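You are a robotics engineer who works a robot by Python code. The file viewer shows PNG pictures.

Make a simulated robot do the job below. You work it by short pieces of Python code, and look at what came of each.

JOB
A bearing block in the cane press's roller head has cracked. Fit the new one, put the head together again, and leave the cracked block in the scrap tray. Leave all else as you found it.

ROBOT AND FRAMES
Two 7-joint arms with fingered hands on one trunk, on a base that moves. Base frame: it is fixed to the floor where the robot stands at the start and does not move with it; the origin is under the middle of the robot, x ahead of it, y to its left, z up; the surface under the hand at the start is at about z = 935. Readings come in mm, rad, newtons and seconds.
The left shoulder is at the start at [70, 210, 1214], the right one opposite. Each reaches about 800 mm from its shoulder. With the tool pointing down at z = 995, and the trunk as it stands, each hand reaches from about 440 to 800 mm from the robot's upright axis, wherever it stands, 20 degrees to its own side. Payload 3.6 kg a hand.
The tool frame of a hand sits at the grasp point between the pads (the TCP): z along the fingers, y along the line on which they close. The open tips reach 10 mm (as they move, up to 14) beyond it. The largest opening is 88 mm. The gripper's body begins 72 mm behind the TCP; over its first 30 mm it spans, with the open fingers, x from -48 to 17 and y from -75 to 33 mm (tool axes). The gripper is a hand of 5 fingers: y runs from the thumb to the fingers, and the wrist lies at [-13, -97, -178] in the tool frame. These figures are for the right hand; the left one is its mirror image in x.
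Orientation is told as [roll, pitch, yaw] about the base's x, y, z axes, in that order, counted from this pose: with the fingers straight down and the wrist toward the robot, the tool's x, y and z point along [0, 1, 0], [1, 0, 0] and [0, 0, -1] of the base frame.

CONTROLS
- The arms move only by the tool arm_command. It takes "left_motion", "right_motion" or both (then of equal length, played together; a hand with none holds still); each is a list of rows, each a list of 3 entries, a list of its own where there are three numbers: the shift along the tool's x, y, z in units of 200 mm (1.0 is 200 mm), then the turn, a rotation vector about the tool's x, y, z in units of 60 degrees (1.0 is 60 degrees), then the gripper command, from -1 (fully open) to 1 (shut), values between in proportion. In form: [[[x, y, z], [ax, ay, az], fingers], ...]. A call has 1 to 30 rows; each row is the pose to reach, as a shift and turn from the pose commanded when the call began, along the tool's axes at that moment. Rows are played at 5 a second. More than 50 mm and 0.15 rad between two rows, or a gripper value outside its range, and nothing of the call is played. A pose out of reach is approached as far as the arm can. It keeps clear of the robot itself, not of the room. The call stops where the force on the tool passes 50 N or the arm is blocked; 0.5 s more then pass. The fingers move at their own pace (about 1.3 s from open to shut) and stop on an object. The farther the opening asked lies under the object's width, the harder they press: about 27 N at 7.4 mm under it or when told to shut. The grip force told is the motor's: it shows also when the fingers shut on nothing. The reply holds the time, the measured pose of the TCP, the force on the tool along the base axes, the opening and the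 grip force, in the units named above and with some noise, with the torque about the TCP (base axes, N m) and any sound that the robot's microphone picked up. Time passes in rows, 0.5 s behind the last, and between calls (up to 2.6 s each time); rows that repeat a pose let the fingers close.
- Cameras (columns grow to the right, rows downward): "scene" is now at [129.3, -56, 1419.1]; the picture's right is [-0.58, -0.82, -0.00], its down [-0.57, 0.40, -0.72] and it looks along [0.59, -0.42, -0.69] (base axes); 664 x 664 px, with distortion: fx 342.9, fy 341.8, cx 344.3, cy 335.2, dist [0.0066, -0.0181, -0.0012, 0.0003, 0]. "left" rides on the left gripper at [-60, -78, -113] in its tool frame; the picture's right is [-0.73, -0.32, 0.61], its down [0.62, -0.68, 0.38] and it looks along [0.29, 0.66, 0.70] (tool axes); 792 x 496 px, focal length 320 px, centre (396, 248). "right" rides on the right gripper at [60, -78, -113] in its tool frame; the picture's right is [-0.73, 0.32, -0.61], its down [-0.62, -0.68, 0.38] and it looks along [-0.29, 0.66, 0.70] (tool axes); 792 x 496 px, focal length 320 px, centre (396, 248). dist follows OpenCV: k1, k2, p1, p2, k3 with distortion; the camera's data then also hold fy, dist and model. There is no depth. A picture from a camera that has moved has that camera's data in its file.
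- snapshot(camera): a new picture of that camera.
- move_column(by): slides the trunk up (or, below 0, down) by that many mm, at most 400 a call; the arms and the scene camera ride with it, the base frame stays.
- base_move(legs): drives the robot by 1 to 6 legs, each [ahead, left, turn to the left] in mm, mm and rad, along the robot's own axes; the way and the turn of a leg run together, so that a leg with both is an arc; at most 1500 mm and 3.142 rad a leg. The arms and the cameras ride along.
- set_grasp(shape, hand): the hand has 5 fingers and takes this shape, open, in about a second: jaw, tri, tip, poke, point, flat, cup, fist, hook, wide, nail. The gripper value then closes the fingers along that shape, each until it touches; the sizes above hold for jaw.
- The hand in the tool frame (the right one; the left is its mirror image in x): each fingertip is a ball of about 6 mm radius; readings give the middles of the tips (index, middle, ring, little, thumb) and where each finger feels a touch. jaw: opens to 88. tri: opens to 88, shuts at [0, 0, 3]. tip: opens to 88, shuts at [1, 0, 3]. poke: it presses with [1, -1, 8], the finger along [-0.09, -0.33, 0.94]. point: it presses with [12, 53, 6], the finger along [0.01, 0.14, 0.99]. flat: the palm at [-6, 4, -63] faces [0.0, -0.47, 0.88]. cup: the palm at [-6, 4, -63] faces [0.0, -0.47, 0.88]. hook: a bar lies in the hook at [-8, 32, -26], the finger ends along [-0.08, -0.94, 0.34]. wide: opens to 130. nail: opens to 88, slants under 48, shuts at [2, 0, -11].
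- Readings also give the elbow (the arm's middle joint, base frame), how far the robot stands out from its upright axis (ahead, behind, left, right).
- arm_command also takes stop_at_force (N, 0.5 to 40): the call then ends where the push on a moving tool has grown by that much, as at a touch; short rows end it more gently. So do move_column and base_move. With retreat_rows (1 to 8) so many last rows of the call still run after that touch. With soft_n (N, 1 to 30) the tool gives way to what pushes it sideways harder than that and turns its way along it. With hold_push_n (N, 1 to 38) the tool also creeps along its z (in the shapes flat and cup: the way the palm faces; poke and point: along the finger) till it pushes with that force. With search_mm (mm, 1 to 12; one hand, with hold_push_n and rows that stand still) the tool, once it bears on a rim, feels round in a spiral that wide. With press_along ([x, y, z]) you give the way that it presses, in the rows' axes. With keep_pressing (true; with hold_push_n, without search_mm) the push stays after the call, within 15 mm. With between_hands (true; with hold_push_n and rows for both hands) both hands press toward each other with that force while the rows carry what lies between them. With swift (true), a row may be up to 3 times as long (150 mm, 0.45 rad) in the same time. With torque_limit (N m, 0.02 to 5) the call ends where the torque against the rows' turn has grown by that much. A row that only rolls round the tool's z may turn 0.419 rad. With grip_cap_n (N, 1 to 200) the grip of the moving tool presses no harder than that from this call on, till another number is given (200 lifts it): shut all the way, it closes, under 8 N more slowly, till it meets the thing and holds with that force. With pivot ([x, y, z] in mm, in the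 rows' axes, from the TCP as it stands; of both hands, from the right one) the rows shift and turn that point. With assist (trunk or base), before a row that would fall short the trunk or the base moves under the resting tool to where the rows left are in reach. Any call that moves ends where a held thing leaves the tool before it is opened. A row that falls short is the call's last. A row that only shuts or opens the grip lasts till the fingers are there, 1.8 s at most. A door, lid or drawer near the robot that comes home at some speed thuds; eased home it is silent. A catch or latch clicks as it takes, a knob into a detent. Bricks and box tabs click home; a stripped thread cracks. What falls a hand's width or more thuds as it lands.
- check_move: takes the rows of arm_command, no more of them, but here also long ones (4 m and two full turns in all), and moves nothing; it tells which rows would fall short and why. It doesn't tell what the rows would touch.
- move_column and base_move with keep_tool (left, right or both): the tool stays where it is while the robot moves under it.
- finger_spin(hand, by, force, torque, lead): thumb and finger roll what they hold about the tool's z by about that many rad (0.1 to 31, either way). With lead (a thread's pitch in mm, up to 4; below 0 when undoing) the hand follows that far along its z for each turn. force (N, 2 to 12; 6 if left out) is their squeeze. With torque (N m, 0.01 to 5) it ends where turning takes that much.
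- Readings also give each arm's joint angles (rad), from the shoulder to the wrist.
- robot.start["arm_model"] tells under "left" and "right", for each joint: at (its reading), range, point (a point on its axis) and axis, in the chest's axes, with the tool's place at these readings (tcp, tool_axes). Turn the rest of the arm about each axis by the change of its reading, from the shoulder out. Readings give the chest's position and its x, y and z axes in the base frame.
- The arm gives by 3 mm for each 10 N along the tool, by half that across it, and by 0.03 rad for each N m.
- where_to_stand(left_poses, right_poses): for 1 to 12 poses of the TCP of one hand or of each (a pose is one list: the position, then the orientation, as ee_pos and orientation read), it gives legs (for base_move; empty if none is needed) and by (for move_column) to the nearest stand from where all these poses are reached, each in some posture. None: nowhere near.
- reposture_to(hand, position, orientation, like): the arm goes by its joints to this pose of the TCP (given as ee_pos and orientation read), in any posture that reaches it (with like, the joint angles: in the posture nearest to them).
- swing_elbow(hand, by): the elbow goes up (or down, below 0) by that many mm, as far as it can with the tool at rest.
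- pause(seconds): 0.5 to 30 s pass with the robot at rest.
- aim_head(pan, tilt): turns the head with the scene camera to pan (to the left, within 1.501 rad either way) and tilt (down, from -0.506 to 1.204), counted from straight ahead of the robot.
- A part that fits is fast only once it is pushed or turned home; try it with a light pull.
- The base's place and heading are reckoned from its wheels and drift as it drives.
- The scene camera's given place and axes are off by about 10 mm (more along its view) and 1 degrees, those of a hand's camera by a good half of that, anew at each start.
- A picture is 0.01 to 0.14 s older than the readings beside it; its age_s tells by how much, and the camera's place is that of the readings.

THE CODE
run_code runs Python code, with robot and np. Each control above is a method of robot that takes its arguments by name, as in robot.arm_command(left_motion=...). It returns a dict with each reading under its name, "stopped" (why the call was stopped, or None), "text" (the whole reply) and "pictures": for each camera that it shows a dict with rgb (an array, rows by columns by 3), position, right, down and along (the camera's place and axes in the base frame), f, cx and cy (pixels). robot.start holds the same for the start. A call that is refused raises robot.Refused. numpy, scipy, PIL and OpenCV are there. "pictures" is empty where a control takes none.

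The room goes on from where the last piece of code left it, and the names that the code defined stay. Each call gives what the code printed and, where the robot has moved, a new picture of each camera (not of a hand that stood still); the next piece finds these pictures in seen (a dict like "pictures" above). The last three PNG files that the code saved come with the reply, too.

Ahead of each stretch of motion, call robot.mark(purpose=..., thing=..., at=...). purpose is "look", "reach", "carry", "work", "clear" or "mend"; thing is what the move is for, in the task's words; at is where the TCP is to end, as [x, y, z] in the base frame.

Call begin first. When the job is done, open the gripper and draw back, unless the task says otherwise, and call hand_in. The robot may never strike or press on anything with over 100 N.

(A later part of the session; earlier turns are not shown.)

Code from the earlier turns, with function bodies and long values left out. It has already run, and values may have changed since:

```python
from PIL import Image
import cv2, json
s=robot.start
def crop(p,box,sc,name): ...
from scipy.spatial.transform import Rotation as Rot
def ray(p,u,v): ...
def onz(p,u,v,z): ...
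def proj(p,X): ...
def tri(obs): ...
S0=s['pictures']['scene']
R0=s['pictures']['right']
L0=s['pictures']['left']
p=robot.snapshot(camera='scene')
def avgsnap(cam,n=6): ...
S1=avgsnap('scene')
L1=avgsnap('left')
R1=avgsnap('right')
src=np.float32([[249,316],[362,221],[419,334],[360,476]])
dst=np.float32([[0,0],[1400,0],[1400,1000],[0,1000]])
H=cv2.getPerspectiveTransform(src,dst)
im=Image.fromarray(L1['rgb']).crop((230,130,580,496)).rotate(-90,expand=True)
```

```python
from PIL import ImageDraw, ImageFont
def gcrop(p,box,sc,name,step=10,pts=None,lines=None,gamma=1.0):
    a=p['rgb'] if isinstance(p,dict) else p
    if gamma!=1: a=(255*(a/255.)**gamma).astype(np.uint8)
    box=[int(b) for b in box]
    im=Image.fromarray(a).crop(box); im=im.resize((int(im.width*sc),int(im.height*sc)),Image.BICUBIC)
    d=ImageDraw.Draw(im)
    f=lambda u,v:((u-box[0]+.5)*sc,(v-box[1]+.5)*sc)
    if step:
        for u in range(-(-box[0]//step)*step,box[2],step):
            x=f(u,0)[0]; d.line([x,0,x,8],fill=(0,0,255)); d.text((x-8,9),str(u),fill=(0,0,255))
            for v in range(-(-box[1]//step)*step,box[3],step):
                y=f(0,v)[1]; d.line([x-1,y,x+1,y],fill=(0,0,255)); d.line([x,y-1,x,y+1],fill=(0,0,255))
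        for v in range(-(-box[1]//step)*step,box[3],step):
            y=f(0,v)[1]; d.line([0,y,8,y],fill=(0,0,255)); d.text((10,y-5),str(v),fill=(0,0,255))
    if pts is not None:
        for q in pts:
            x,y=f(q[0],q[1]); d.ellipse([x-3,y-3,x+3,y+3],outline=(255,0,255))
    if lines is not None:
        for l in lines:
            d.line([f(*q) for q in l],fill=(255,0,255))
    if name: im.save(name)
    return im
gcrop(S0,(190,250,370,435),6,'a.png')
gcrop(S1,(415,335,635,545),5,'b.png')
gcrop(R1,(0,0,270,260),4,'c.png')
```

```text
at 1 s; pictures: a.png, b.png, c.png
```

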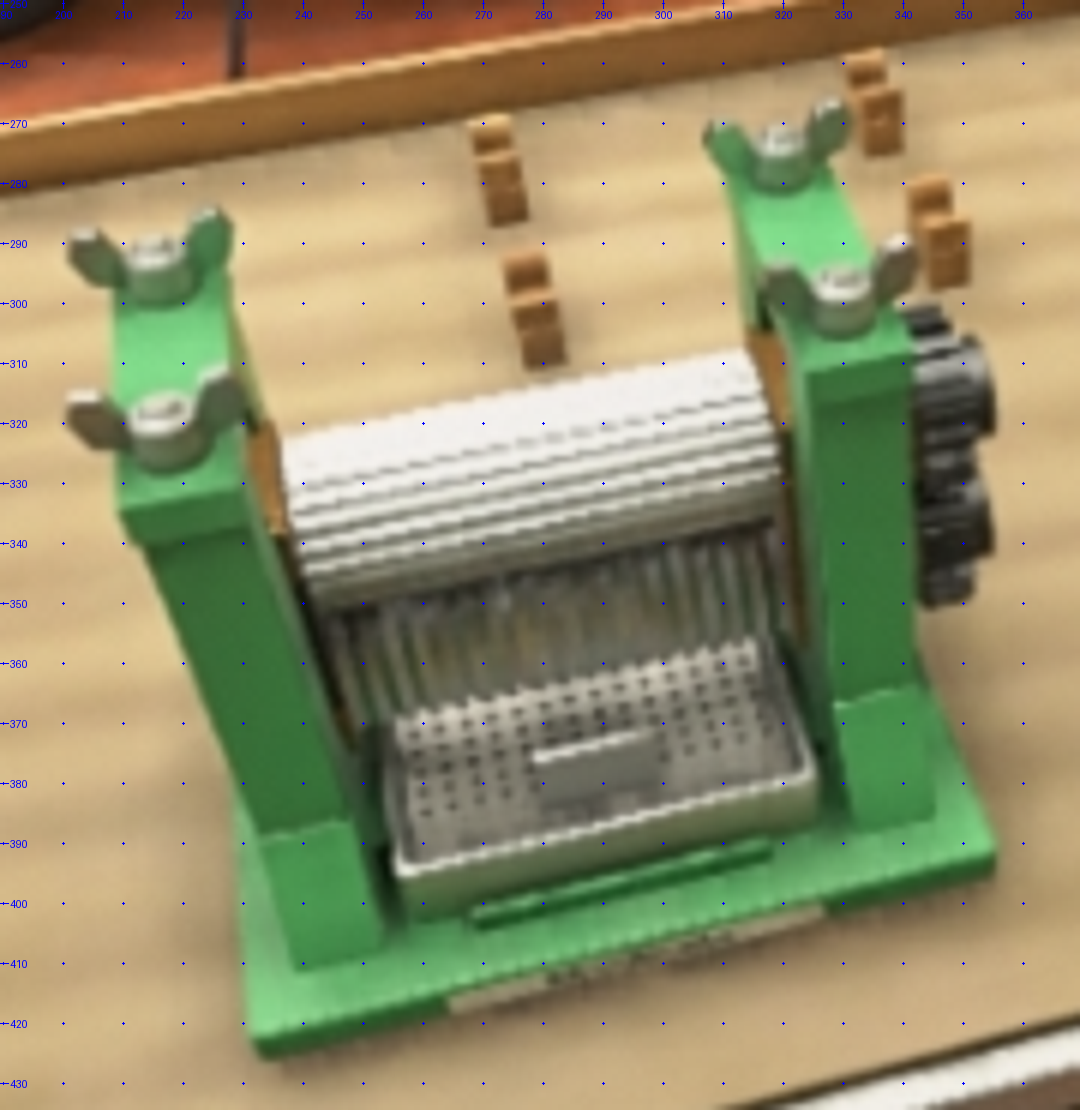

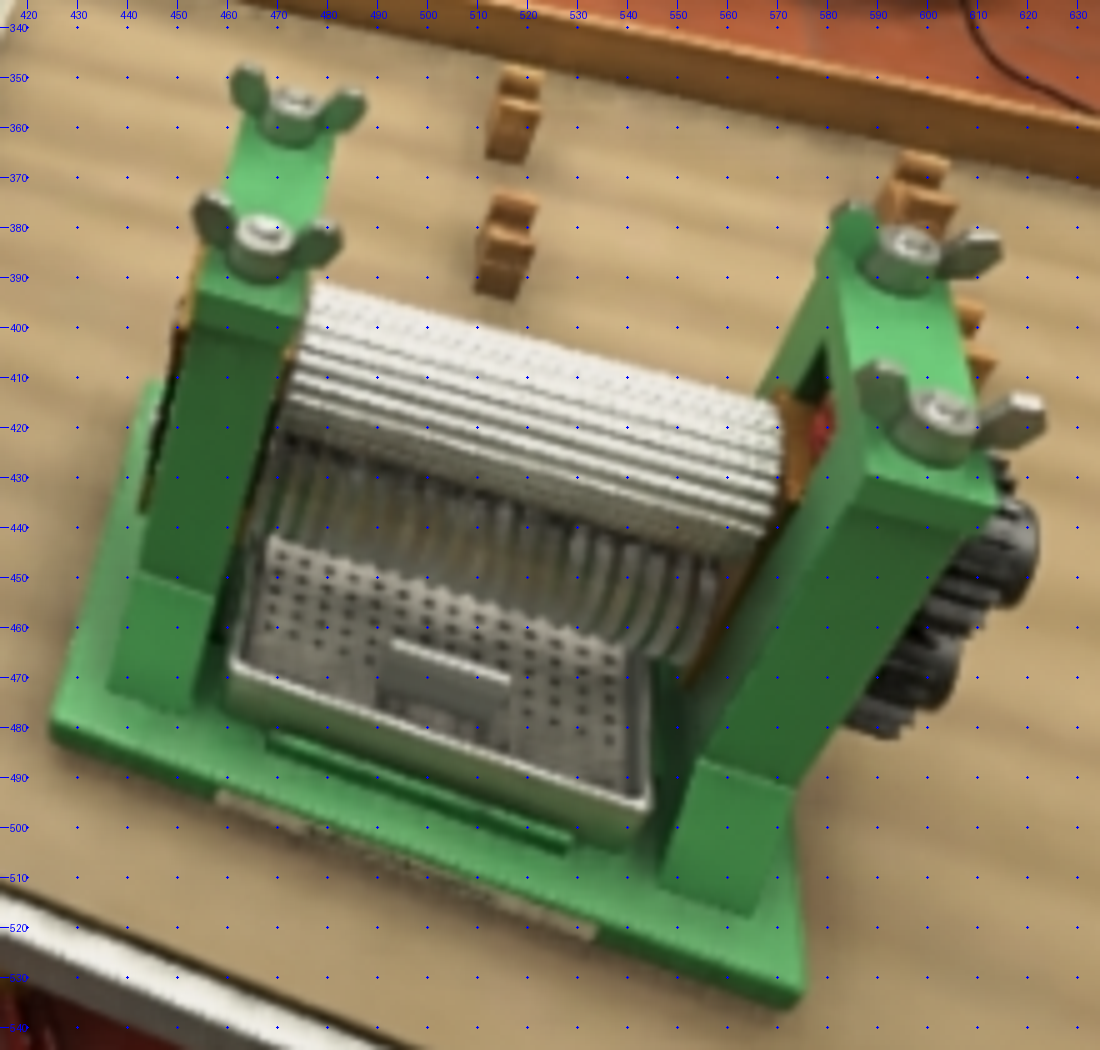

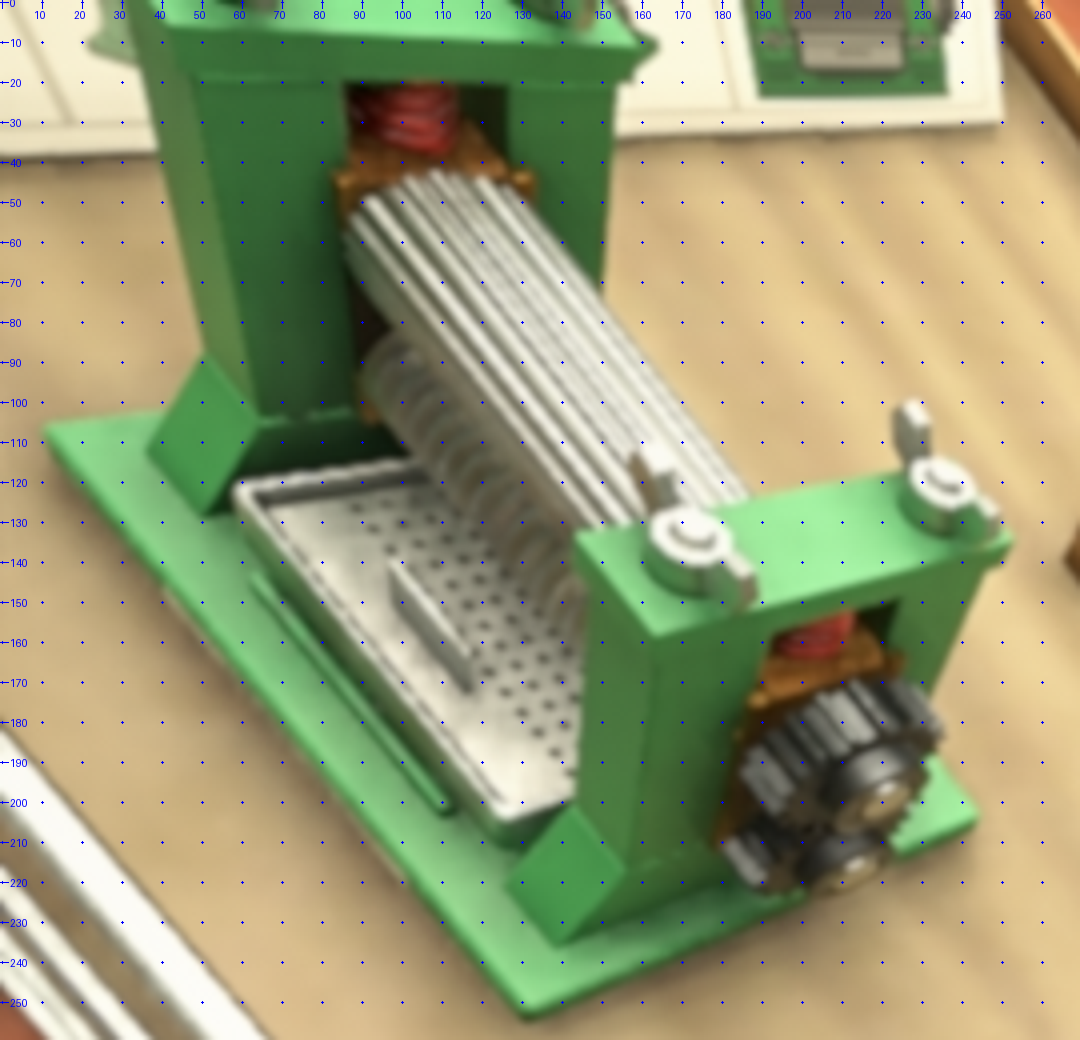

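```python
from scipy.optimize import least_squares
IM={'S0':('scene',S0),'S1':('scene',S1),'R1':('right',R1),'L1':('left',L1)}
OBS=[]
def add(im,box,sc,d,sig=0.6):
    for k,(x,y) in d.items(): OBS.append((im,k,box[0]+x/sc-.5,box[1]+y/sc-.5,sig))
add('S0',(190,250),6,dict(sNL=(163,410),sFL=(155,252),sNR=(843,282),sFR=(780,138),cL_nl=(118,512),cL_nr=(245,487),cR_nl=(805,372),cR_nr=(910,347),b_nl=(256,1040),b_nr=(995,850),
  gL_tl=(258,842),gL_tr=(345,820),gL_bl=(296,970),gL_br=(383,946),gR_tl=(833,708),gR_tr=(915,690),gR_bl=(853,828),gR_br=(935,808)))
add('S1',(415,335),5,dict(sNL=(262,232),sFL=(295,100),sNR=(945,412),sFR=(910,243),cL_nl=(197,287),cL_nr=(303,315),cR_nl=(865,473),cR_nr=(995,503),b_nl=(50,712),b_nr=(803,988),
  gL_tl=(138,570),gL_tr=(213,597),gL_bl=(108,688),gL_br=(190,712),gR_tl=(700,757),gR_tr=(795,792),gR_bl=(660,880),gR_br=(752,915)))
add('R1',(0,0),4,dict(sNR=(690,535),sFR=(940,480),cR_nl=(577,537),cR_nr=(657,635),cR_fr=(1012,540),cL_nr=(168,27),cL_fr=(645,45),b_nl=(45,428),b_nr=(528,1008),b_fr=(978,812),
  gL_tl=(205,355),gL_tr=(260,428),gL_bl=(147,450),gL_br=(205,515),gR_tl=(572,805),gR_tr=(625,872),gR_bl=(505,885),gR_br=(557,945)))
add('L1',(580,220),4.5,dict(sFL=(237,240),sNL=(500,720),cL_fl=(100,215),cL_fr=(300,147),cL_nr=(718,855),cL_nl=(437,888),b_fl=(97,343),b_nl=(443,1075),gL_bl=(477,980),gL_br=(637,965)))
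PN=['X','Y','th','Zb','Ba','Bb','Cb','Ct','Ca','Hc','Sa','Hs','Ga','Gz','Ga2','Gt']
P0=dict(X=530,Y=-190,th=-0.32,Zb=945,Ba=70,Bb=105,Cb=78,Ct=13,Ca=45,Hc=1110,Sa=31,Hs=1122,Ga=43,Gz=975,Ga2=60,Gt=13)
def mpt(k,P):
    if k in EXTRA: return EXTRA[k](P)
    if k[0]=='s': return [P['Sa']*(-1 if k[1]=='N' else 1),P['Cb']*(1 if k[2]=='L' else -1),P['Hs']]
    if k[0]=='c': return [P['Ca']*(-1 if k[3]=='n' else 1),P['Cb']*(1 if k[1]=='L' else -1)+P['Ct']*(1 if k[4]=='l' else -1),P['Hc']]
    if k[0]=='b': return [P['Ba']*(-1 if k[2]=='n' else 1),P['Bb']*(1 if k[3]=='l' else -1),P['Zb']]
    if k[0]=='g': return [-(P['Ga'] if k[3]=='t' else P['Ga2']),P['Cb']*(1 if k[1]=='L' else -1)+P['Gt']*(1 if k[4]=='l' else -1),P['Gz'] if k[3]=='t' else P['Zb']]
EXTRA={}
def W(q,P=None):
    P=P or PM; q=np.array(q,float); c,s_=np.cos(P['th']),np.sin(P['th'])
    return np.stack([P['X']+c*q[...,0]-s_*q[...,1],P['Y']+s_*q[...,0]+c*q[...,1],q[...,2]],-1)
def Pf(X,P=None):
    P=P or PM; X=np.array(X,float); c,s_=np.cos(P['th']),np.sin(P['th']); dx=X[...,0]-P['X'];dy=X[...,1]-P['Y']
    return np.stack([c*dx+s_*dy,-s_*dx+c*dy,X[...,2]],-1)
def corr(p,e):
    M=np.stack([p['right'],p['down'],p['along']],1); q=dict(p)
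    q['position']=np.array(p['position'])+M@e[:3]; M2=M@Rot.from_rotvec(e[3:6]).as_matrix()
    q['right'],q['down'],q['along']=M2.T
    return q
CAMS=['scene','left','right']
PRI={'scene':np.array([8,8,14,.015,.015,.015]),'left':np.array([4,4,6,.009,.009,.009]),'right':np.array([4,4,6,.009,.009,.009])}
# far matches S0-S1
sift=cv2.SIFT_create()
def match(a,b,ratio=.7):
    g=lambda p:cv2.resize(cv2.cvtColor(p['rgb'],cv2.COLOR_RGB2GRAY),None,fx=2,fy=2,interpolation=cv2.INTER_CUBIC)
    k1,d1=sift.detectAndCompute(g(a),None);k2,d2=sift.detectAndCompute(g(b),None)
    m=[x for x,y in cv2.BFMatcher().knnMatch(d1,d2,k=2) if x.distance<ratio*y.distance]
    return np.array([[*k1[x.queryIdx].pt,*k2[x.trainIdx].pt] for x in m])/2-0.375
def epi(a,b,m):
    out=[]
    for u,v,u2,v2 in m:
        o1,d1=ray(a,u,v);o2,d2=ray(b,u2,v2);t=o2-o1;t/=np.linalg.norm(t)
        n=np.cross(t,d1);n/=np.linalg.norm(n);out.append(n@d2*330)
    return np.array(out)
MT=[]
for a,b in [('S0','S1'),('S0','L1'),('S1','L1'),('S0','R1'),('S1','R1'),('L1','R1')]:
    m=match(IM[a][1],IM[b][1]); e=epi(IM[a][1],IM[b][1],m); print(a,b,len(m),np.round(np.percentile(e,[10,30,50,70,90]),1))
def fit(verbose=True):
    global PM,CE
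    def un(x): return dict(zip(PN,x[:len(PN)])),{c:x[len(PN)+6*i:len(PN)+6*i+6] for i,c in enumerate(CAMS)}
    def res(x):
        P,E=un(x); r=[]; C={k:corr(p,E[c]) for k,(c,p) in IM.items()}
        for im,k,u,v,sg in OBS: r+=list((proj(C[im],W(mpt(k,P),P))[0]-[u,v])/sg)
        for c in CAMS: r+=list(E[c]/PRI[c])
        r.append((P['Zb']-945)/4)
        return np.array(r)
    x0=np.r_[[P0[k] for k in PN],np.zeros(18)]
    o=least_squares(res,x0,x_scale='jac',loss='soft_l1',f_scale=2); PM,CE=un(o.x)
    sd=np.sqrt(np.diag(np.linalg.inv(o.jac.T@o.jac)))
    print({k:(round(PM[k],3),round(sd[i],2)) for i,k in enumerate(PN)})
    for c in CAMS: print(c,CE[c][:3],np.degrees(CE[c][3:]))
    r=res(o.x)[:2*len(OBS)].reshape(-1,2); print('rms',np.sqrt((r**2).mean()))
    for ob,e in zip(OBS,r):
        if np.abs(e).max()>2.2: print(ob[:2],e*ob[4])
fit()
```

```text
S0 S1 254 [-8.7 -4.4 -3.7 -3.1  6.7]
S0 L1 58 [-57.8   7.6   9.8  36.3  81.1]
S1 L1 47 [-66.3   6.6  10.6  52.9 210.5]
S0 R1 60 [-167.3    3.5    7.1    8.6   87.6]
S1 R1 62 [-158.2   -8.6    2.9   48.5  162.8]
L1 R1 66 [-259.8 -129.8    3.   118.5  269.5]
{'X': (np.float64(520.06), np.float64(3.63)), 'Y': (np.float64(-183.223), np.float64(2.95)), 'th': (np.float64(-0.304), np.float64(0.01)), 'Zb': (np.float64(948.158), np.float64(3.86)), 'Ba': (np.float64(74.882), np.float64(0.62)), 'Bb': (np.float64(100.325), np.float64(0.77)), 'Cb': (np.float64(76.317), np.float64(0.56)), 'Ct': (np.float64(12.898), np.float64(0.16)), 'Ca': (np.float64(45.709), np.float64(0.43)), 'Hc': (np.float64(1104.937), np.float64(3.26)), 'Sa': (np.float64(30.813), np.float64(0.33)), 'Hs': (np.float64(1116.941), np.float64(3.25)), 'Ga': (np.float64(42.868), np.float64(0.48)), 'Gz': (np.float64(983.396), np.float64(3.74)), 'Ga2': (np.float64(59.563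), np.float64(0.53)), 'Gt': (np.float64(11.63), np.float64(0.17))}
scene [-4.8  3.  12.3] [-0.2 -1.6 -0.1]
left [-2.3 -6.9 11.1] [-0.2  0.1 -0.2]
right [-4.4  6.6 -7.3] [-0.7 -0.4 -0.1]
rms 0.8459093832978123
('S0', 'b_nl') [-0.7 -1.4]
('S1', 'b_nl') [1.4 0.1]
('R1', 'cL_fr') [-2.1  0.8]
at 1 s; pictures: none, as the robot has not moved
```

```python
def C(k): return corr(IM[k][1],CE[IM[k][0]])
def T(*o):
    X,e=tri([(C(k),u,v) for k,u,v in o]); return Pf(X),e
def onplane(k,u,v,ax,val):
    o,d=ray(C(k) if isinstance(k,str) else k,u,v); o2=Pf(o); d2=Pf(o+d)-o2; return o2+d2*(val-o2[ax])/d2[ax]
print('new block',T(('S0',480,316),('R1',343,383)))
print('tray',T(('S0',413,254),('R1',424,272)))
print('rest Ln',T(('S0',278,301),('S1',515.5,384),('R1',277,137),('L1',665,160)))
print('rest Lf',T(('S0',272.5,278),('S1',517,357),('R1',315,126),('L1',626,109)))
print('rest Rn',T(('S0',346,288),('R1',331,208)))
print('rest Rf',T(('S0',335,266),('R1',362,190)))
for uv in [(566,372),(0,515),(440,240),(170,460),(173,293),(25,505),(200,287),(400,248)]: print(uv,onplane('S0',*uv,2,937))
# shaft ends at the gear side
for nm,uv in [('up',(221,199)),('lo',(213,218))]:
    print(nm,onplane('R1',*uv,0,0))
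print('topblock L inner flange corners',onplane('R1',84,44,1,59),onplane('R1',133,43,1,59))
print('topblock R outer flange corners',onplane('R1',187.5,175,1,-93),onplane('R1',226,165,1,-93))
print('slot L',onplane('R1',85,20.5,1,63.5),onplane('R1',126.5,21,1,63.5))
print('roller top L end',onplane('R1',109,42,1,57))
print('low blk',onplane('R1',90,105,1,59),onplane('R1',89,93,1,59))
print('sheet corners',T(('S1',362,221),('L1',275,141)),T(('S1',419,334),('L1',468,184),('S0',173,293)),onplane('S1',360,476,2,939))
gcrop(R1,(250,100,480,320),4.5,'a.png')
gcrop(S0,(370,225,510,345),7,'b.png')
gcrop(R1,(60,10,160,120),10,'c.png',gamma=0.55)
```

```text
new block (array([  20. , -393.4,  955.4]), array([1.4, 1.4]))
tray (array([ 302. , -377.5,  941.1]), array([0.4, 0.4]))
rest Ln (array([203.6, -15.2, 946.2]), array([2. , 0.6, 1.3, 1. ]))
rest Lf (array([297.8, -15.2, 946. ]), array([0.7, 1.1, 1.4, 1.7]))
rest Rn (array([ 204.4, -168.8,  946.2]), array([1.3, 1.3]))
rest Rf (array([ 293.9, -168.1,  949.2]), array([2., 2.]))
(566, 372) [-138.9 -468.   937. ]
(0, 515) [-125.4  409.8  937. ]
(440, 240) [ 351.8 -481.8  937. ]
(170, 460) [-106.8  192.2  937. ]
(173, 293) [321.7 213.3 937. ]
(25, 505) [-119.5  379.7  937. ]
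(200, 287) [327.  153.4 937. ]
(400, 248) [ 346.5 -361.   937. ]
up [   0.  -120.4 1049.5]
lo [  -0.  -120.8 1002.9]
topblock L inner flange corners [ -22.1   59.  1071. ] [  19.9   59.  1071.1]
topblock R outer flange corners [ -21.8  -93.  1069.5] [  21.6  -93.  1064.9]
slot L [ -17.3   63.5 1092.3] [  16.5   63.5 1092.8]
roller top L end [  -2.7   57.  1074.9]
low blk [-22.9  59.  986.8] [ -22.5   59.  1005.8]
sheet corners (array([ 312.2,  365.6, 1201.7]), array([1., 1.])) (array([323.3, 212. , 934.1]), array([2.5, 0.9, 2.4])) [-108.3  194.8  939. ]
at 1 s; pictures: a.png, b.png, c.png
```

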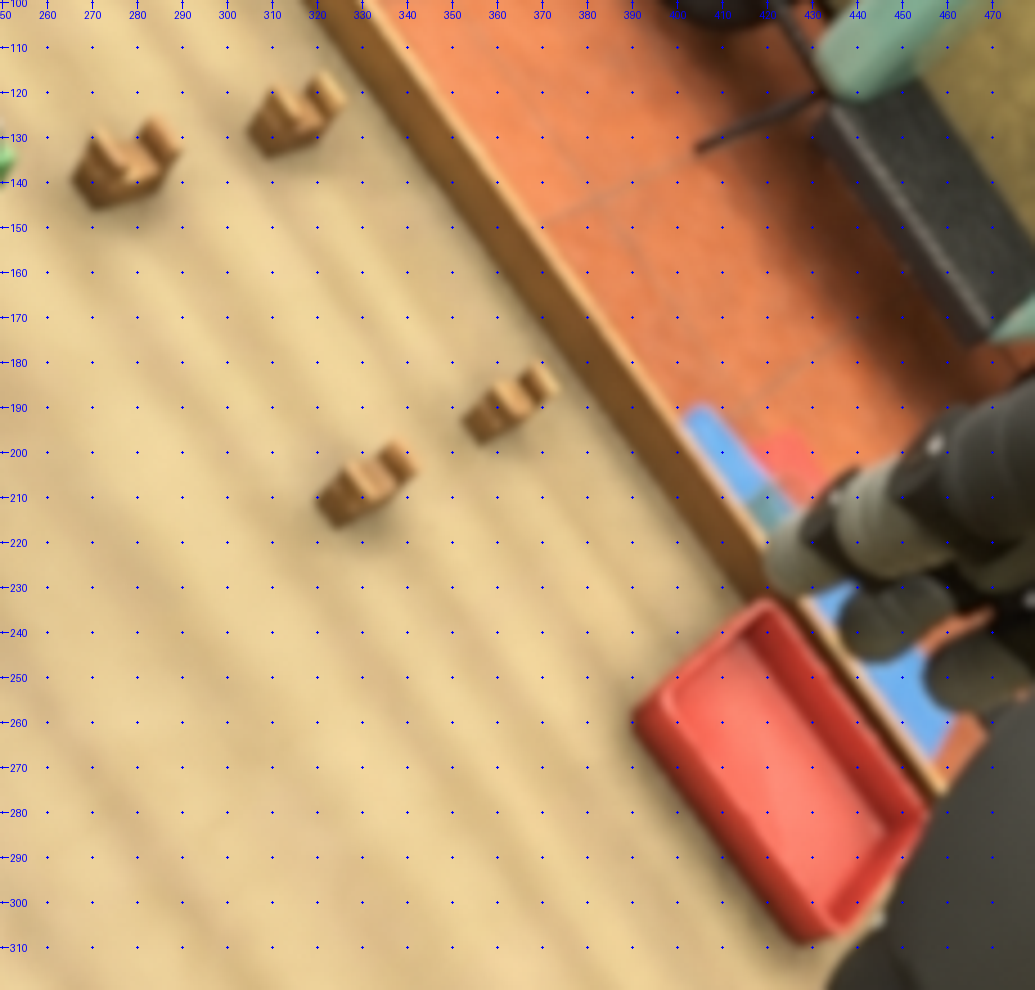

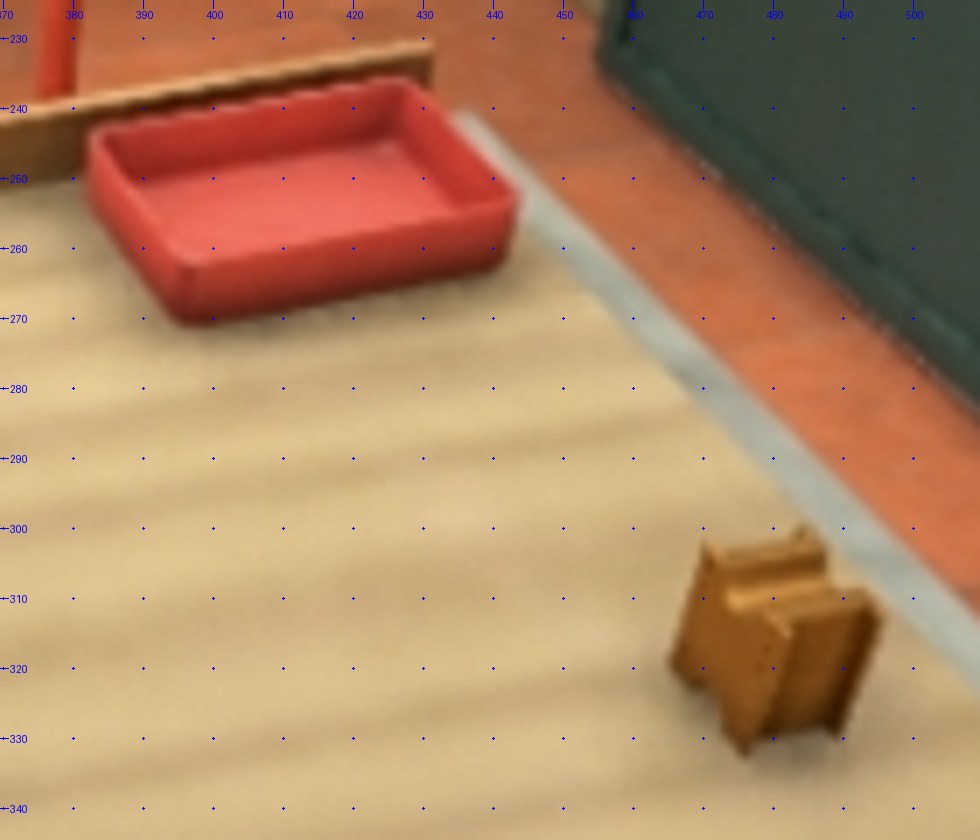

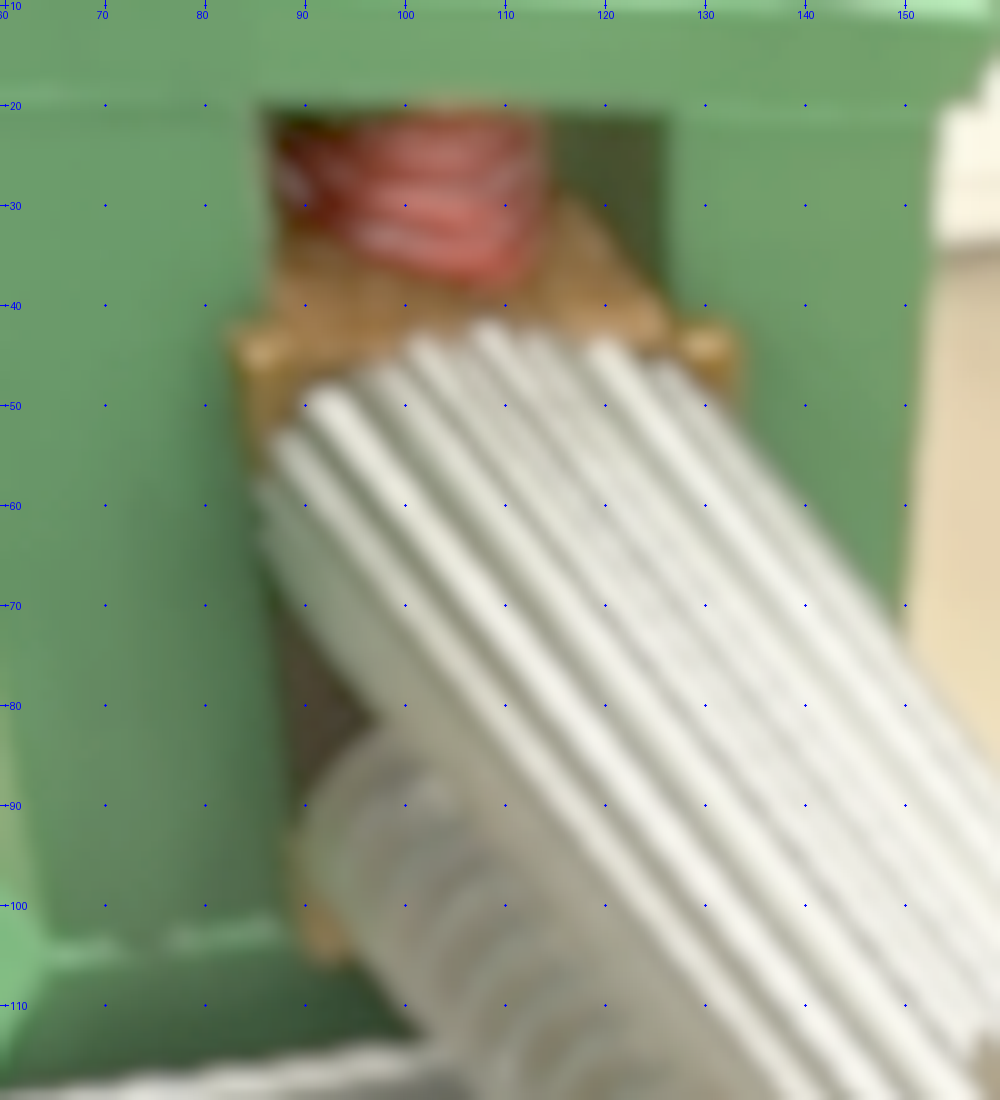

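```python
import time, os
print(os.cpu_count())
AM=s['arm_model']
D0=np.array([[0,1,0],[1,0,0],[0,0,-1.]]).T
def Rori(o): return Rot.from_euler('xyz',o).as_matrix()@D0
def ori(R): return Rot.from_matrix(R@D0.T).as_euler('xyz')
def rod(a,t):
    K=np.array([[0,-a[2],a[1]],[a[2],0,-a[0]],[-a[1],a[0],0]]);return np.eye(3)+np.sin(t)*K+(1-np.cos(t))*K@K
for h in AM:
    m=AM[h]; m['ax']=np.array(m['axis']);m['ax']/=np.linalg.norm(m['ax'],axis=1)[:,None];m['pt']=np.array(m['point']);m['rg']=np.array(m['range']);m['R0']=np.array(m['tool_axes']).T
def fk(h,q):
    m=AM[h];R=np.eye(3);t=np.zeros(3);A=[];Pn=[]
    for i in range(7):
        A.append(R@m['ax'][i]);Pn.append(R@m['pt'][i]+t)
        Ri=rod(m['ax'][i],q[i]-m['at'][i]); t=t+R@(m['pt'][i]-Ri@m['pt'][i]); R=R@Ri
    return R@np.array(m['tcp'])+t,R@m['R0'],np.array(A),np.array(Pn)
def ik(h,p,R,q0,it=60,cent=0.15):
    m=AM[h];q=np.array(q0,float);lo,hi=m['rg'].T;mid=(lo+hi)/2;half=(hi-lo)/2
    for k in range(it):
        x,Rc,A,Pn=fk(h,q); e=np.r_[(p-x)/300,Rot.from_matrix(R@Rc.T).as_rotvec()]
        J=np.vstack([np.cross(A,x-Pn).T/300,A.T]); Ji=J.T@np.linalg.inv(J@J.T+1e-3*np.eye(6))
        u=(q-mid)/half; dq=Ji@e+(cent if k<it-8 else 0)*(np.eye(7)-Ji@J)@(-u**5*3)
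        q=np.clip(q+dq*min(1,.4/(np.abs(dq).max()+1e-9)),lo,hi)
    x,Rc,A,Pn=fk(h,q); err=np.linalg.norm(p-x)+300*Rot.from_matrix(R@Rc.T).magnitude()
    return q,err,np.minimum(q-lo,hi-q).min(),Pn
for h in AM:
    P_=AM[h]['pt'];print(h,np.linalg.norm(P_[3]-P_[1]),np.linalg.norm(P_[5]-P_[3]),AM[h]['R0'].T@(P_[5]-AM[h]['tcp']),AM[h]['R0'].T@AM[h]['ax'][6])
print('robot in press frame',Pf([0,0,0]))
def Rz(t): return rod([0,0,1.],t)
def Rp(yaw,lean=0,phi=0):
    # press-frame tool orientation: yaw about z (deg), lean: fingers swing toward +a (deg), phi: about tool x
    return rod([0,1.,0],-np.radians(lean))@Rz(np.radians(yaw))@D0@rod([1.,0,0],np.radians(phi))
SEED={'left':[[0.8,0.5,-0.8,1.4,0.5,-0.8,0.3],AM['left']['at'],[0.7,0.3,0,1.4,0,0,0],[0.7,0.3,-.3,1.4,-1.2,0.8,0],[0.7,1.2,-.3,1.6,1.6,-1,0]]}
SEED['right']=SEED['left']
def test(h,pp,Rq,st):
    a,b,hd,z=st;Rb=Rz(np.radians(hd));p=Rb.T@(np.array(pp,float)-[a,b,z]);R=Rb.T@Rq;best=None
    for q0 in SEED[h]:
        q,e,mg,Pn=ik(h,p,R,q0,40)
        sc=mg if e<3 else -e/100
        if best is None or sc>best[0]: best=(sc,q,Rb@Pn[3]+[a,b,z])
    return best
t0=time.time()
for st in [(-500,-60,0,1400),(-480,-130,0,1400),(-520,0,-20,1400),(-470,-60,-15,1400)]:
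    print(st)
    for nm,pp in [('NL',(-31,76,1112)),('FR',(31,-76,1112))]:
        print('  ',nm,[ (y,round(test('left',pp,Rp(y),st)[0],2)) for y in (-180,-150,-120,-90,-45,0,45,90)])
    print('  T',[ (l,round(test('left',(-13,76,1041),Rp(90,l),st)[0],2),round(test('left',(-13,76,1165),Rp(90,l),st)[0],2)) for l in (45,55,70)])
print(time.time()-t0)
```

```text
2
left 308.2195321520036 292.6293560120037 [  12.6  -96.9 -177.8] [ 0.  -0.6 -0.8]
right 308.09149615008846 292.6829000812996 [ -12.6  -96.9 -177.9] [-0.   0.6  0.8]
robot in press frame [-551.1   19.1    0. ]
(-500, -60, 0, 1400)
   NL [(-180, np.float64(-0.35)), (-150, np.float64(0.03)), (-120, np.float64(0.25)), (-90, np.float64(0.47)), (-45, np.float64(0.46)), (0, np.float64(0.15)), (45, np.float64(0.04)), (90, np.float64(0.06))]
   FR [(-180, np.float64(-2.17)), (-150, np.float64(-1.11)), (-120, np.float64(0.22)), (-90, np.float64(0.51)), (-45, np.float64(0.49)), (0, np.float64(0.2)), (45, np.float64(0.05)), (90, np.float64(-0.58))]
  T [(45, np.float64(0.09), np.float64(0.0)), (55, np.float64(0.16), np.float64(0.03)), (70, np.float64(0.26), np.float64(0.16))]
(-480, -130, 0, 1400)
   NL [(-180, np.float64(-0.24)), (-150, np.float64(0.01)), (-120, np.float64(0.19)), (-90, np.float64(0.4)), (-45, np.float64(0.41)), (0, np.float64(0.2)), (45, np.float64(-0.03)), (90, np.float64(0.05))]
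   FR [(-180, np.float64(-1.32)), (-150, np.float64(-0.21)), (-120, np.float64(0.25)), (-90, np.float64(0.5)), (-45, np.float64(0.51)), (0, np.float64(0.19)), (45, np.float64(0.08)), (90, np.float64(-0.08))]
  T [(45, np.float64(0.18), np.float64(0.0)), (55, np.float64(0.27), np.float64(0.11)), (70, np.float64(0.32), np.float64(0.25))]
(-520, 0, -20, 1400)
   NL [(-180, np.float64(-0.12)), (-150, np.float64(0.1)), (-120, np.float64(0.33)), (-90, np.float64(0.55)), (-45, np.float64(0.28)), (0, np.float64(0.02)), (45, np.float64(0.04)), (90, np.float64(0.01))]
   FR [(-180, np.float64(-1.43)), (-150, np.float64(0.01)), (-120, np.float64(0.35)), (-90, np.float64(0.48)), (-45, np.float64(0.45)), (0, np.float64(0.13)), (45, np.float64(0.07)), (90, np.float64(-0.5))]
  T [(45, np.float64(0.05), np.float64(-0.74)), (55, np.float64(0.11), np.float64(0.0)), (70, np.float64(0.2), np.float64(0.12))]
(-470, -60, -15, 1400)
   NL [(-180, np.float64(-0.05)), (-150, np.float64(0.09)), (-120, np.float64(0.3)), (-90, np.float64(0.43)), (-45, np.float64(0.16)), (0, np.float64(0.02)), (45, np.float64(0.0)), (90, np.float64(0.02))]
   FR [(-180, np.float64(-0.34)), (-150, np.float64(0.12)), (-120, np.float64(0.4)), (-90, np.float64(0.51)), (-45, np.float64(0.43)), (0, np.float64(0.09)), (45, np.float64(0.1)), (90, np.float64(0.0))]
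  T [(45, np.float64(0.1), np.float64(-0.42)), (55, np.float64(0.18), np.float64(0.05)), (70, np.float64(0.27), np.float64(0.18))]
7.756535530090332
at 1 s; pictures: none, as the robot has not moved
```

```python
np.set_printoptions(precision=2,suppress=True,linewidth=160)
def show(r,h='left',extra=''):
    p=np.array(r[h+'_ee_pos']);o=r[h+'_orientation']
    Rq=Rz(-PM['th'])@Rori(o)
    print(f"t={r['t']} {h} P={Pf(p)} ori(deg)={np.degrees(ori(Rq))} F={Rz(-PM['th'])@np.array(r[h+'_force'])} T={Rz(-PM['th'])@np.array(r[h+'_ft_torque'])} gap={r[h+'_finger_gap']} gf={r[h+'_gripper_force']} stop={r['stopped']}",extra)
    for l in r['text'].split('\n'):
        if any(w in l.lower() for w in ('sound','touch','heard','short','click','thud','felt','slip')): print('   ',l)
robot.mark(purpose='reach',thing='roller head',at=list(W([78,-123,1239])))
r=robot.move_column(by=185,keep_tool='both'); print(r['text'])
tgt=W([-490,-100,0]); x,y,hd=r['robot x, y, heading']; dth=PM['th']-hd
# the leg is an arc: solve for the body-frame way that ends at the target
d=Rz(-hd)@np.array([tgt[0]-x,tgt[1]-y,0]); leg=Rz(-dth/2)@d*(dth/2)/np.sin(dth/2)
print(tgt,leg,dth)
r=robot.base_move(legs=[[float(leg[0]),float(leg[1]),float(dth)]]); print(r['text'])
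r=robot.aim_head(pan=0.05,tilt=0.95)
print(Pf([*r['robot x, y, heading'][:2],0]))
```

```text
t: 4.7
left_ee_pos: [566.7, -22.6, 1238.1]
left_orientation: [0.004, 0.002, -0.001]
left_force: [0.1, 0.2, -0.7]
left_ft_torque: [0.0, 0.02, 0.0]
left_finger_gap: 87.5
left_gripper_force: 0.0
left_shape: jaw
left_fingertips: [[-5.2, 49.0, 2.3], [8.6, 50.3, 2.3], [23.4, 50.2, 0.2], [35.5, 48.4, -16.3], [-0.2, -51.0, 1.2]]
left_joint angles: [1.887, 0.241, -1.902, 1.625, 1.204, -1.199, 1.506]
left_elbow: [361.2, 256.6, 1483.4]
right_ee_pos: [370.4, -430.6, 1278.9]
right_orientation: [0.003, 0.003, 0.0]
right_force: [-0.1, 0.1, -0.4]
right_ft_torque: [0.0, 0.02, -0.03]
right_finger_gap: 87.7
right_gripper_force: 0.0
right_shape: jaw
right_fingertips: [[4.2, 49.0, 1.8], [-8.4, 50.5, 3.1], [-22.4, 50.5, 0.3], [-36.3, 47.6, -15.8], [-0.1, -49.7, 1.6]]
right_joint angles: [0.937, 2.044, -0.913, 2.241, 1.614, -0.846, 0.368]
right_elbow: [-17.0, -496.7, 1480.9]
trunk travel left (down, up): [-935.0, 5.0]
robot x, y, heading: [2.3, 0.1, 0.001]
stands out: [631.0, 267.0, 320.0, 564.0]
chest position: [3.7, -2.1, 1397.2]
chest axes: [[1.0, 0.0, -0.0021], [0.0, 1.0, 0.0015], [0.0021, -0.0015, 1.0]]
head pan, tilt: [0.098, 0.6]
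[  22.6 -131.9    0. ] [  40.15 -127.92    0.  ] -0.30511912874400876
t: 6.9
left_ee_pos: [555.5, -321.5, 1238.5]
left_orientation: [0.001, 0.002, -0.301]
left_force: [0.1, 0.6, -0.4]
left_ft_torque: [0.01, 0.0, 0.04]
left_finger_gap: 87.5
left_gripper_force: 0.0
left_shape: jaw
left_fingertips: [[-5.2, 49.0, 2.3], [8.6, 50.3, 2.3], [23.4, 50.2, 0.2], [35.5, 48.4, -16.3], [-0.2, -51.0, 1.2]]
left_joint angles: [1.888, 0.243, -1.902, 1.625, 1.204, -1.199, 1.506]
left_elbow: [441.0, 7.6, 1480.1]
right_ee_pos: [246.7, -652.2, 1279.2]
right_orientation: [0.001, 0.002, -0.303]
right_force: [0.6, 0.7, 0.3]
right_ft_torque: [-0.02, -0.02, 0.02]
right_finger_gap: 87.7
right_gripper_force: 0.1
right_shape: jaw
right_fingertips: [[4.2, 49.0, 1.8], [-8.4, 50.5, 3.1], [-22.4, 50.5, 0.3], [-36.3, 47.6, -15.8], [-0.1, -49.7, 1.6]]
right_joint angles: [0.937, 2.044, -0.911, 2.241, 1.614, -0.848, 0.368]
right_elbow: [-139.9, -598.1, 1482.4]
trunk travel left (down, up): [-933.0, 7.0]
robot x, y, heading: [20.1, -133.2, -0.303]
stands out: [631.0, 267.0, 323.0, 562.0]
chest position: [23.0, -132.8, 1396.6]
chest axes: [[0.9545, -0.2981, -0.002], [0.2981, 0.9545, 0.0001], [0.0019, -0.0007, 1.0]]
head pan, tilt: [0.098, 0.6]
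[-492.   -101.99    0.  ]
at 8 s; pictures: scene, right, left
```

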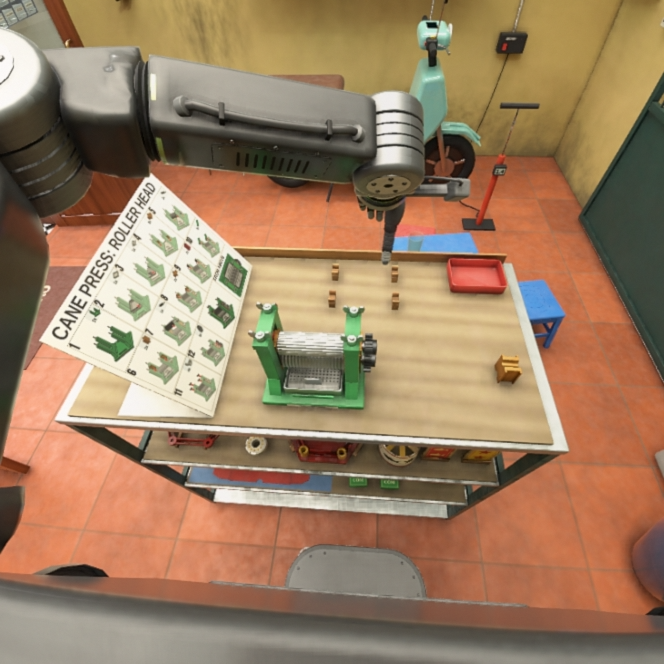

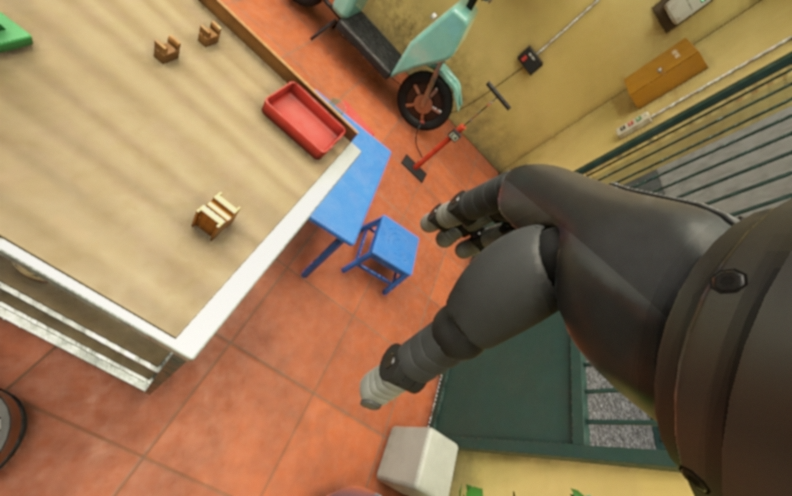

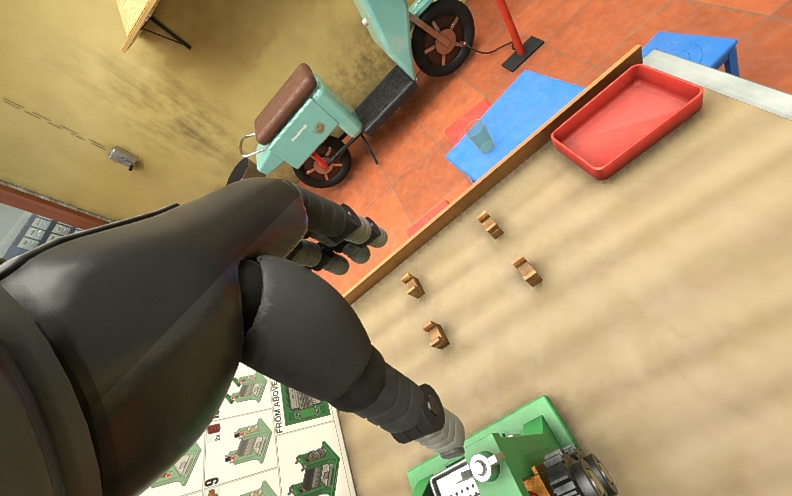

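```python
IM['S2']=('scene',avgsnap('scene'));IM['L2']=('left',avgsnap('left'));IM['R2']=('right',avgsnap('right'))
# fixed work frame (the head's frame as first measured)
WF=dict(PM)
def toW(p): return W(p,WF)
def toF(p): return Pf(p,WF)
RF=Rz(WF['th'])
ST={}
LAST={'r':r}
def meas(h,r=None):
    r=r or LAST['r']; return toF(r[h+'_ee_pos']),RF.T@Rori(r[h+'_orientation'])
def sync(h,r=None):
    p,R=meas(h,r); ST[h]=dict(p=p,R=R,g=ST.get(h,{}).get('g',88))
sync('left');sync('right')
def show(r,h='left',extra=''):
    p,R=meas(h,r)
    print(f"t={r['t']} {h} P={p} ori={np.degrees(ori(R))} F={RF.T@np.array(r[h+'_force'])} T={RF.T@np.array(r[h+'_ft_torque'])} gap={r[h+'_finger_gap']} gf={r[h+'_gripper_force']} stop={r['stopped']}",extra)
    std=('t:','left_ee','left_ori','left_force:','left_ft','left_finger_gap','left_gripper','left_shape','left_fingertips','left_joint','left_elbow','right_ee','right_ori','right_force:','right_ft','right_finger_gap','right_gripper','right_shape','right_fingertips','right_joint','right_elbow','trunk travel','robot x','stands out','chest','head pan')
    for l in r['text'].split('\n'):
        if not l.startswith(std): print('   >',l)
def gv(gap): return float(np.clip(1-2*gap/88.,-1,1))
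def path(h,wps,step=40,rstep=0.14,ease=True,blend=True):
    """wps: list of (pos or None, R or None, gap or None). One flowing path, eased at both ends."""
    P=[ST[h]['p']];Rs=[ST[h]['R']];G=[ST[h]['g']]
    for p,R,g in wps:
        P.append(P[-1] if p is None else np.array(p,float));Rs.append(Rs[-1] if R is None else R);G.append(G[-1] if g is None else g)
    L=[max(np.linalg.norm(P[i+1]-P[i])/step,Rot.from_matrix(Rs[i].T@Rs[i+1]).magnitude()/rstep,1e-6) for i in range(len(wps))]
    out=[]
    for i,l in enumerate(L):
        a=ease and i==0; b=ease and i==len(L)-1
        n=max(1,int(np.ceil(l+(0.5*a+0.5*b)*(l>0.6))))
        w=np.ones(n)
        if n>1:
            if a: w[0]=.5
            if b: w[-1]=.5
        ts=np.cumsum(w)/w.sum(); rv=Rot.from_matrix(Rs[i].T@Rs[i+1]).as_rotvec()
        for t in ts: out.append((P[i]+(P[i+1]-P[i])*t,Rs[i]@Rot.from_rotvec(rv*t).as_matrix(),G[i]+(G[i+1]-G[i])*t))
    return out
def rows(h,poses):
    p0,R0_=ST[h]['p'],ST[h]['R']
    return [[list(map(float,R0_.T@(p-p0)/200)),list(map(float,Rot.from_matrix(R0_.T@R).as_rotvec()/(np.pi/3))),gv(g)] for p,R,g in poses]
def play(h,poses,quiet=False,resync=False,**kw):
    for i in range(0,len(poses),30):
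        ch=poses[i:i+30]
        r=robot.arm_command(**{h+'_motion':rows(h,ch)},**kw); LAST['r']=r
        ST[h]=dict(p=ch[-1][0].copy(),R=ch[-1][1].copy(),g=ch[-1][2])
        if r['stopped'] or resync: sync(h,r)
        if r['stopped']: break
    if not quiet: show(r,h)
    return r
def go(h,wps,step=40,rstep=0.14,hold=0,**kw):
    ps=path(h,wps,step,rstep); return play(h,ps+[ps[-1]]*hold,**kw)
def chk(h,wps,step=40):
    ps=path(h,wps,step); ps=ps[::int(np.ceil(len(ps)/29))]+[ps[-1]]
    print(robot.check_move(**{h+'_motion':rows(h,ps)})['text'])
def mark(purpose,thing,at): robot.mark(purpose=purpose,thing=thing,at=[float(x) for x in toW(at)])
def shape(h,sh):
    r=robot.set_grasp(shape=sh,hand=h); LAST['r']=r; ST[h]['g']=88; print(r[h+'_fingertips'],r[h+'_finger_gap']); return r
mark('reach','wing nut, near left',[-31,76,1165])
shape('left','tri')
chk('left',[((-31,76,1165),Rp(0),50)])
r=go('left',[((-31,76,1165),Rp(0),50)])
print(r['left_fingertips'],r['left_joint angles'],r['pictures'].keys())
IM['L3']=('left',avgsnap('left'));IM['S3']=('scene',avgsnap('scene'))
```

```text
[[-6.3, 49.2, 1.7], [7.0, 50.6, 3.0], [20.6, -6.8, -41.6], [30.5, -8.9, -48.2], [-0.2, -51.0, 1.2]] 86.2
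every row is in reach
left fingertips at the last pose, as now bent (base frame): [[558.0, -121.0, 1163.0], [563.0, -108.0, 1162.0], [513.0, -78.0, 1207.0], [515.0, -68.0, 1213.0], [466.0, -85.0, 1164.0]]
t=11.7 left P=[ -31.94   77.52 1165.1 ] ori=[0.11 0.11 0.18] F=[-0.55 -0.91 -0.9 ] T=[-0.01  0.05  0.05] gap=49.5 gf=0.0 stop=None 
   > left joints allow a turn about the tool's z of: [0.698, -1.92]
[[-7.2, 31.1, 3.2], [6.8, 30.3, 2.6], [21.1, -6.9, -46.2], [31.1, -6.6, -51.9], [0.2, -32.8, 2.1]] [1.918, 0.949, -2.159, 2.304, 0.822, -1.129, 1.585] dict_keys([])
at 12 s; pictures: scene, left
```

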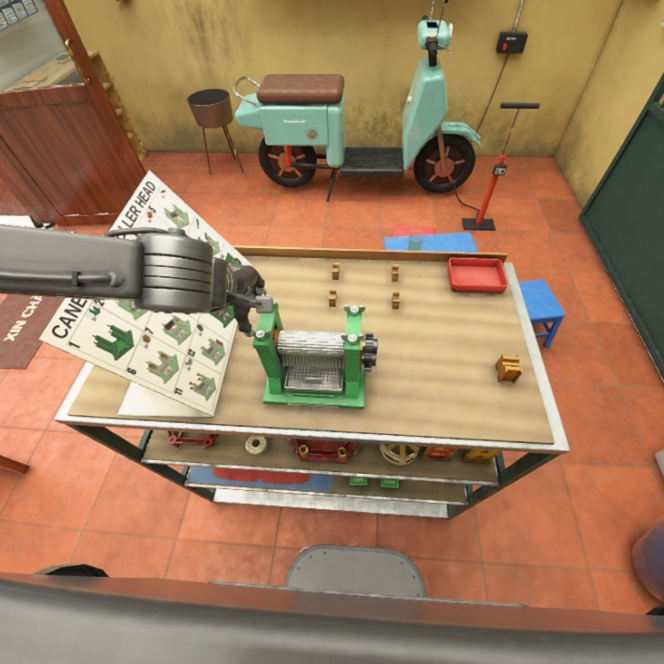

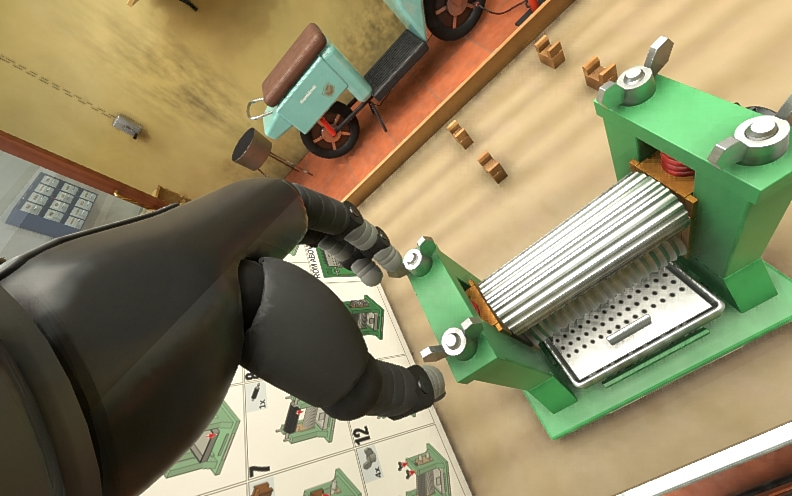

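```python
gcrop(IM['L3'][1],(390,220,620,450),5,'a.png')
gcrop(IM['L3'][1],(580,20,792,340),4,'b.png')
gcrop(IM['S2'][1],(240,290,390,420),8,'c.png')
```

```text
at 12 s; pictures: a.png, b.png, c.png
```

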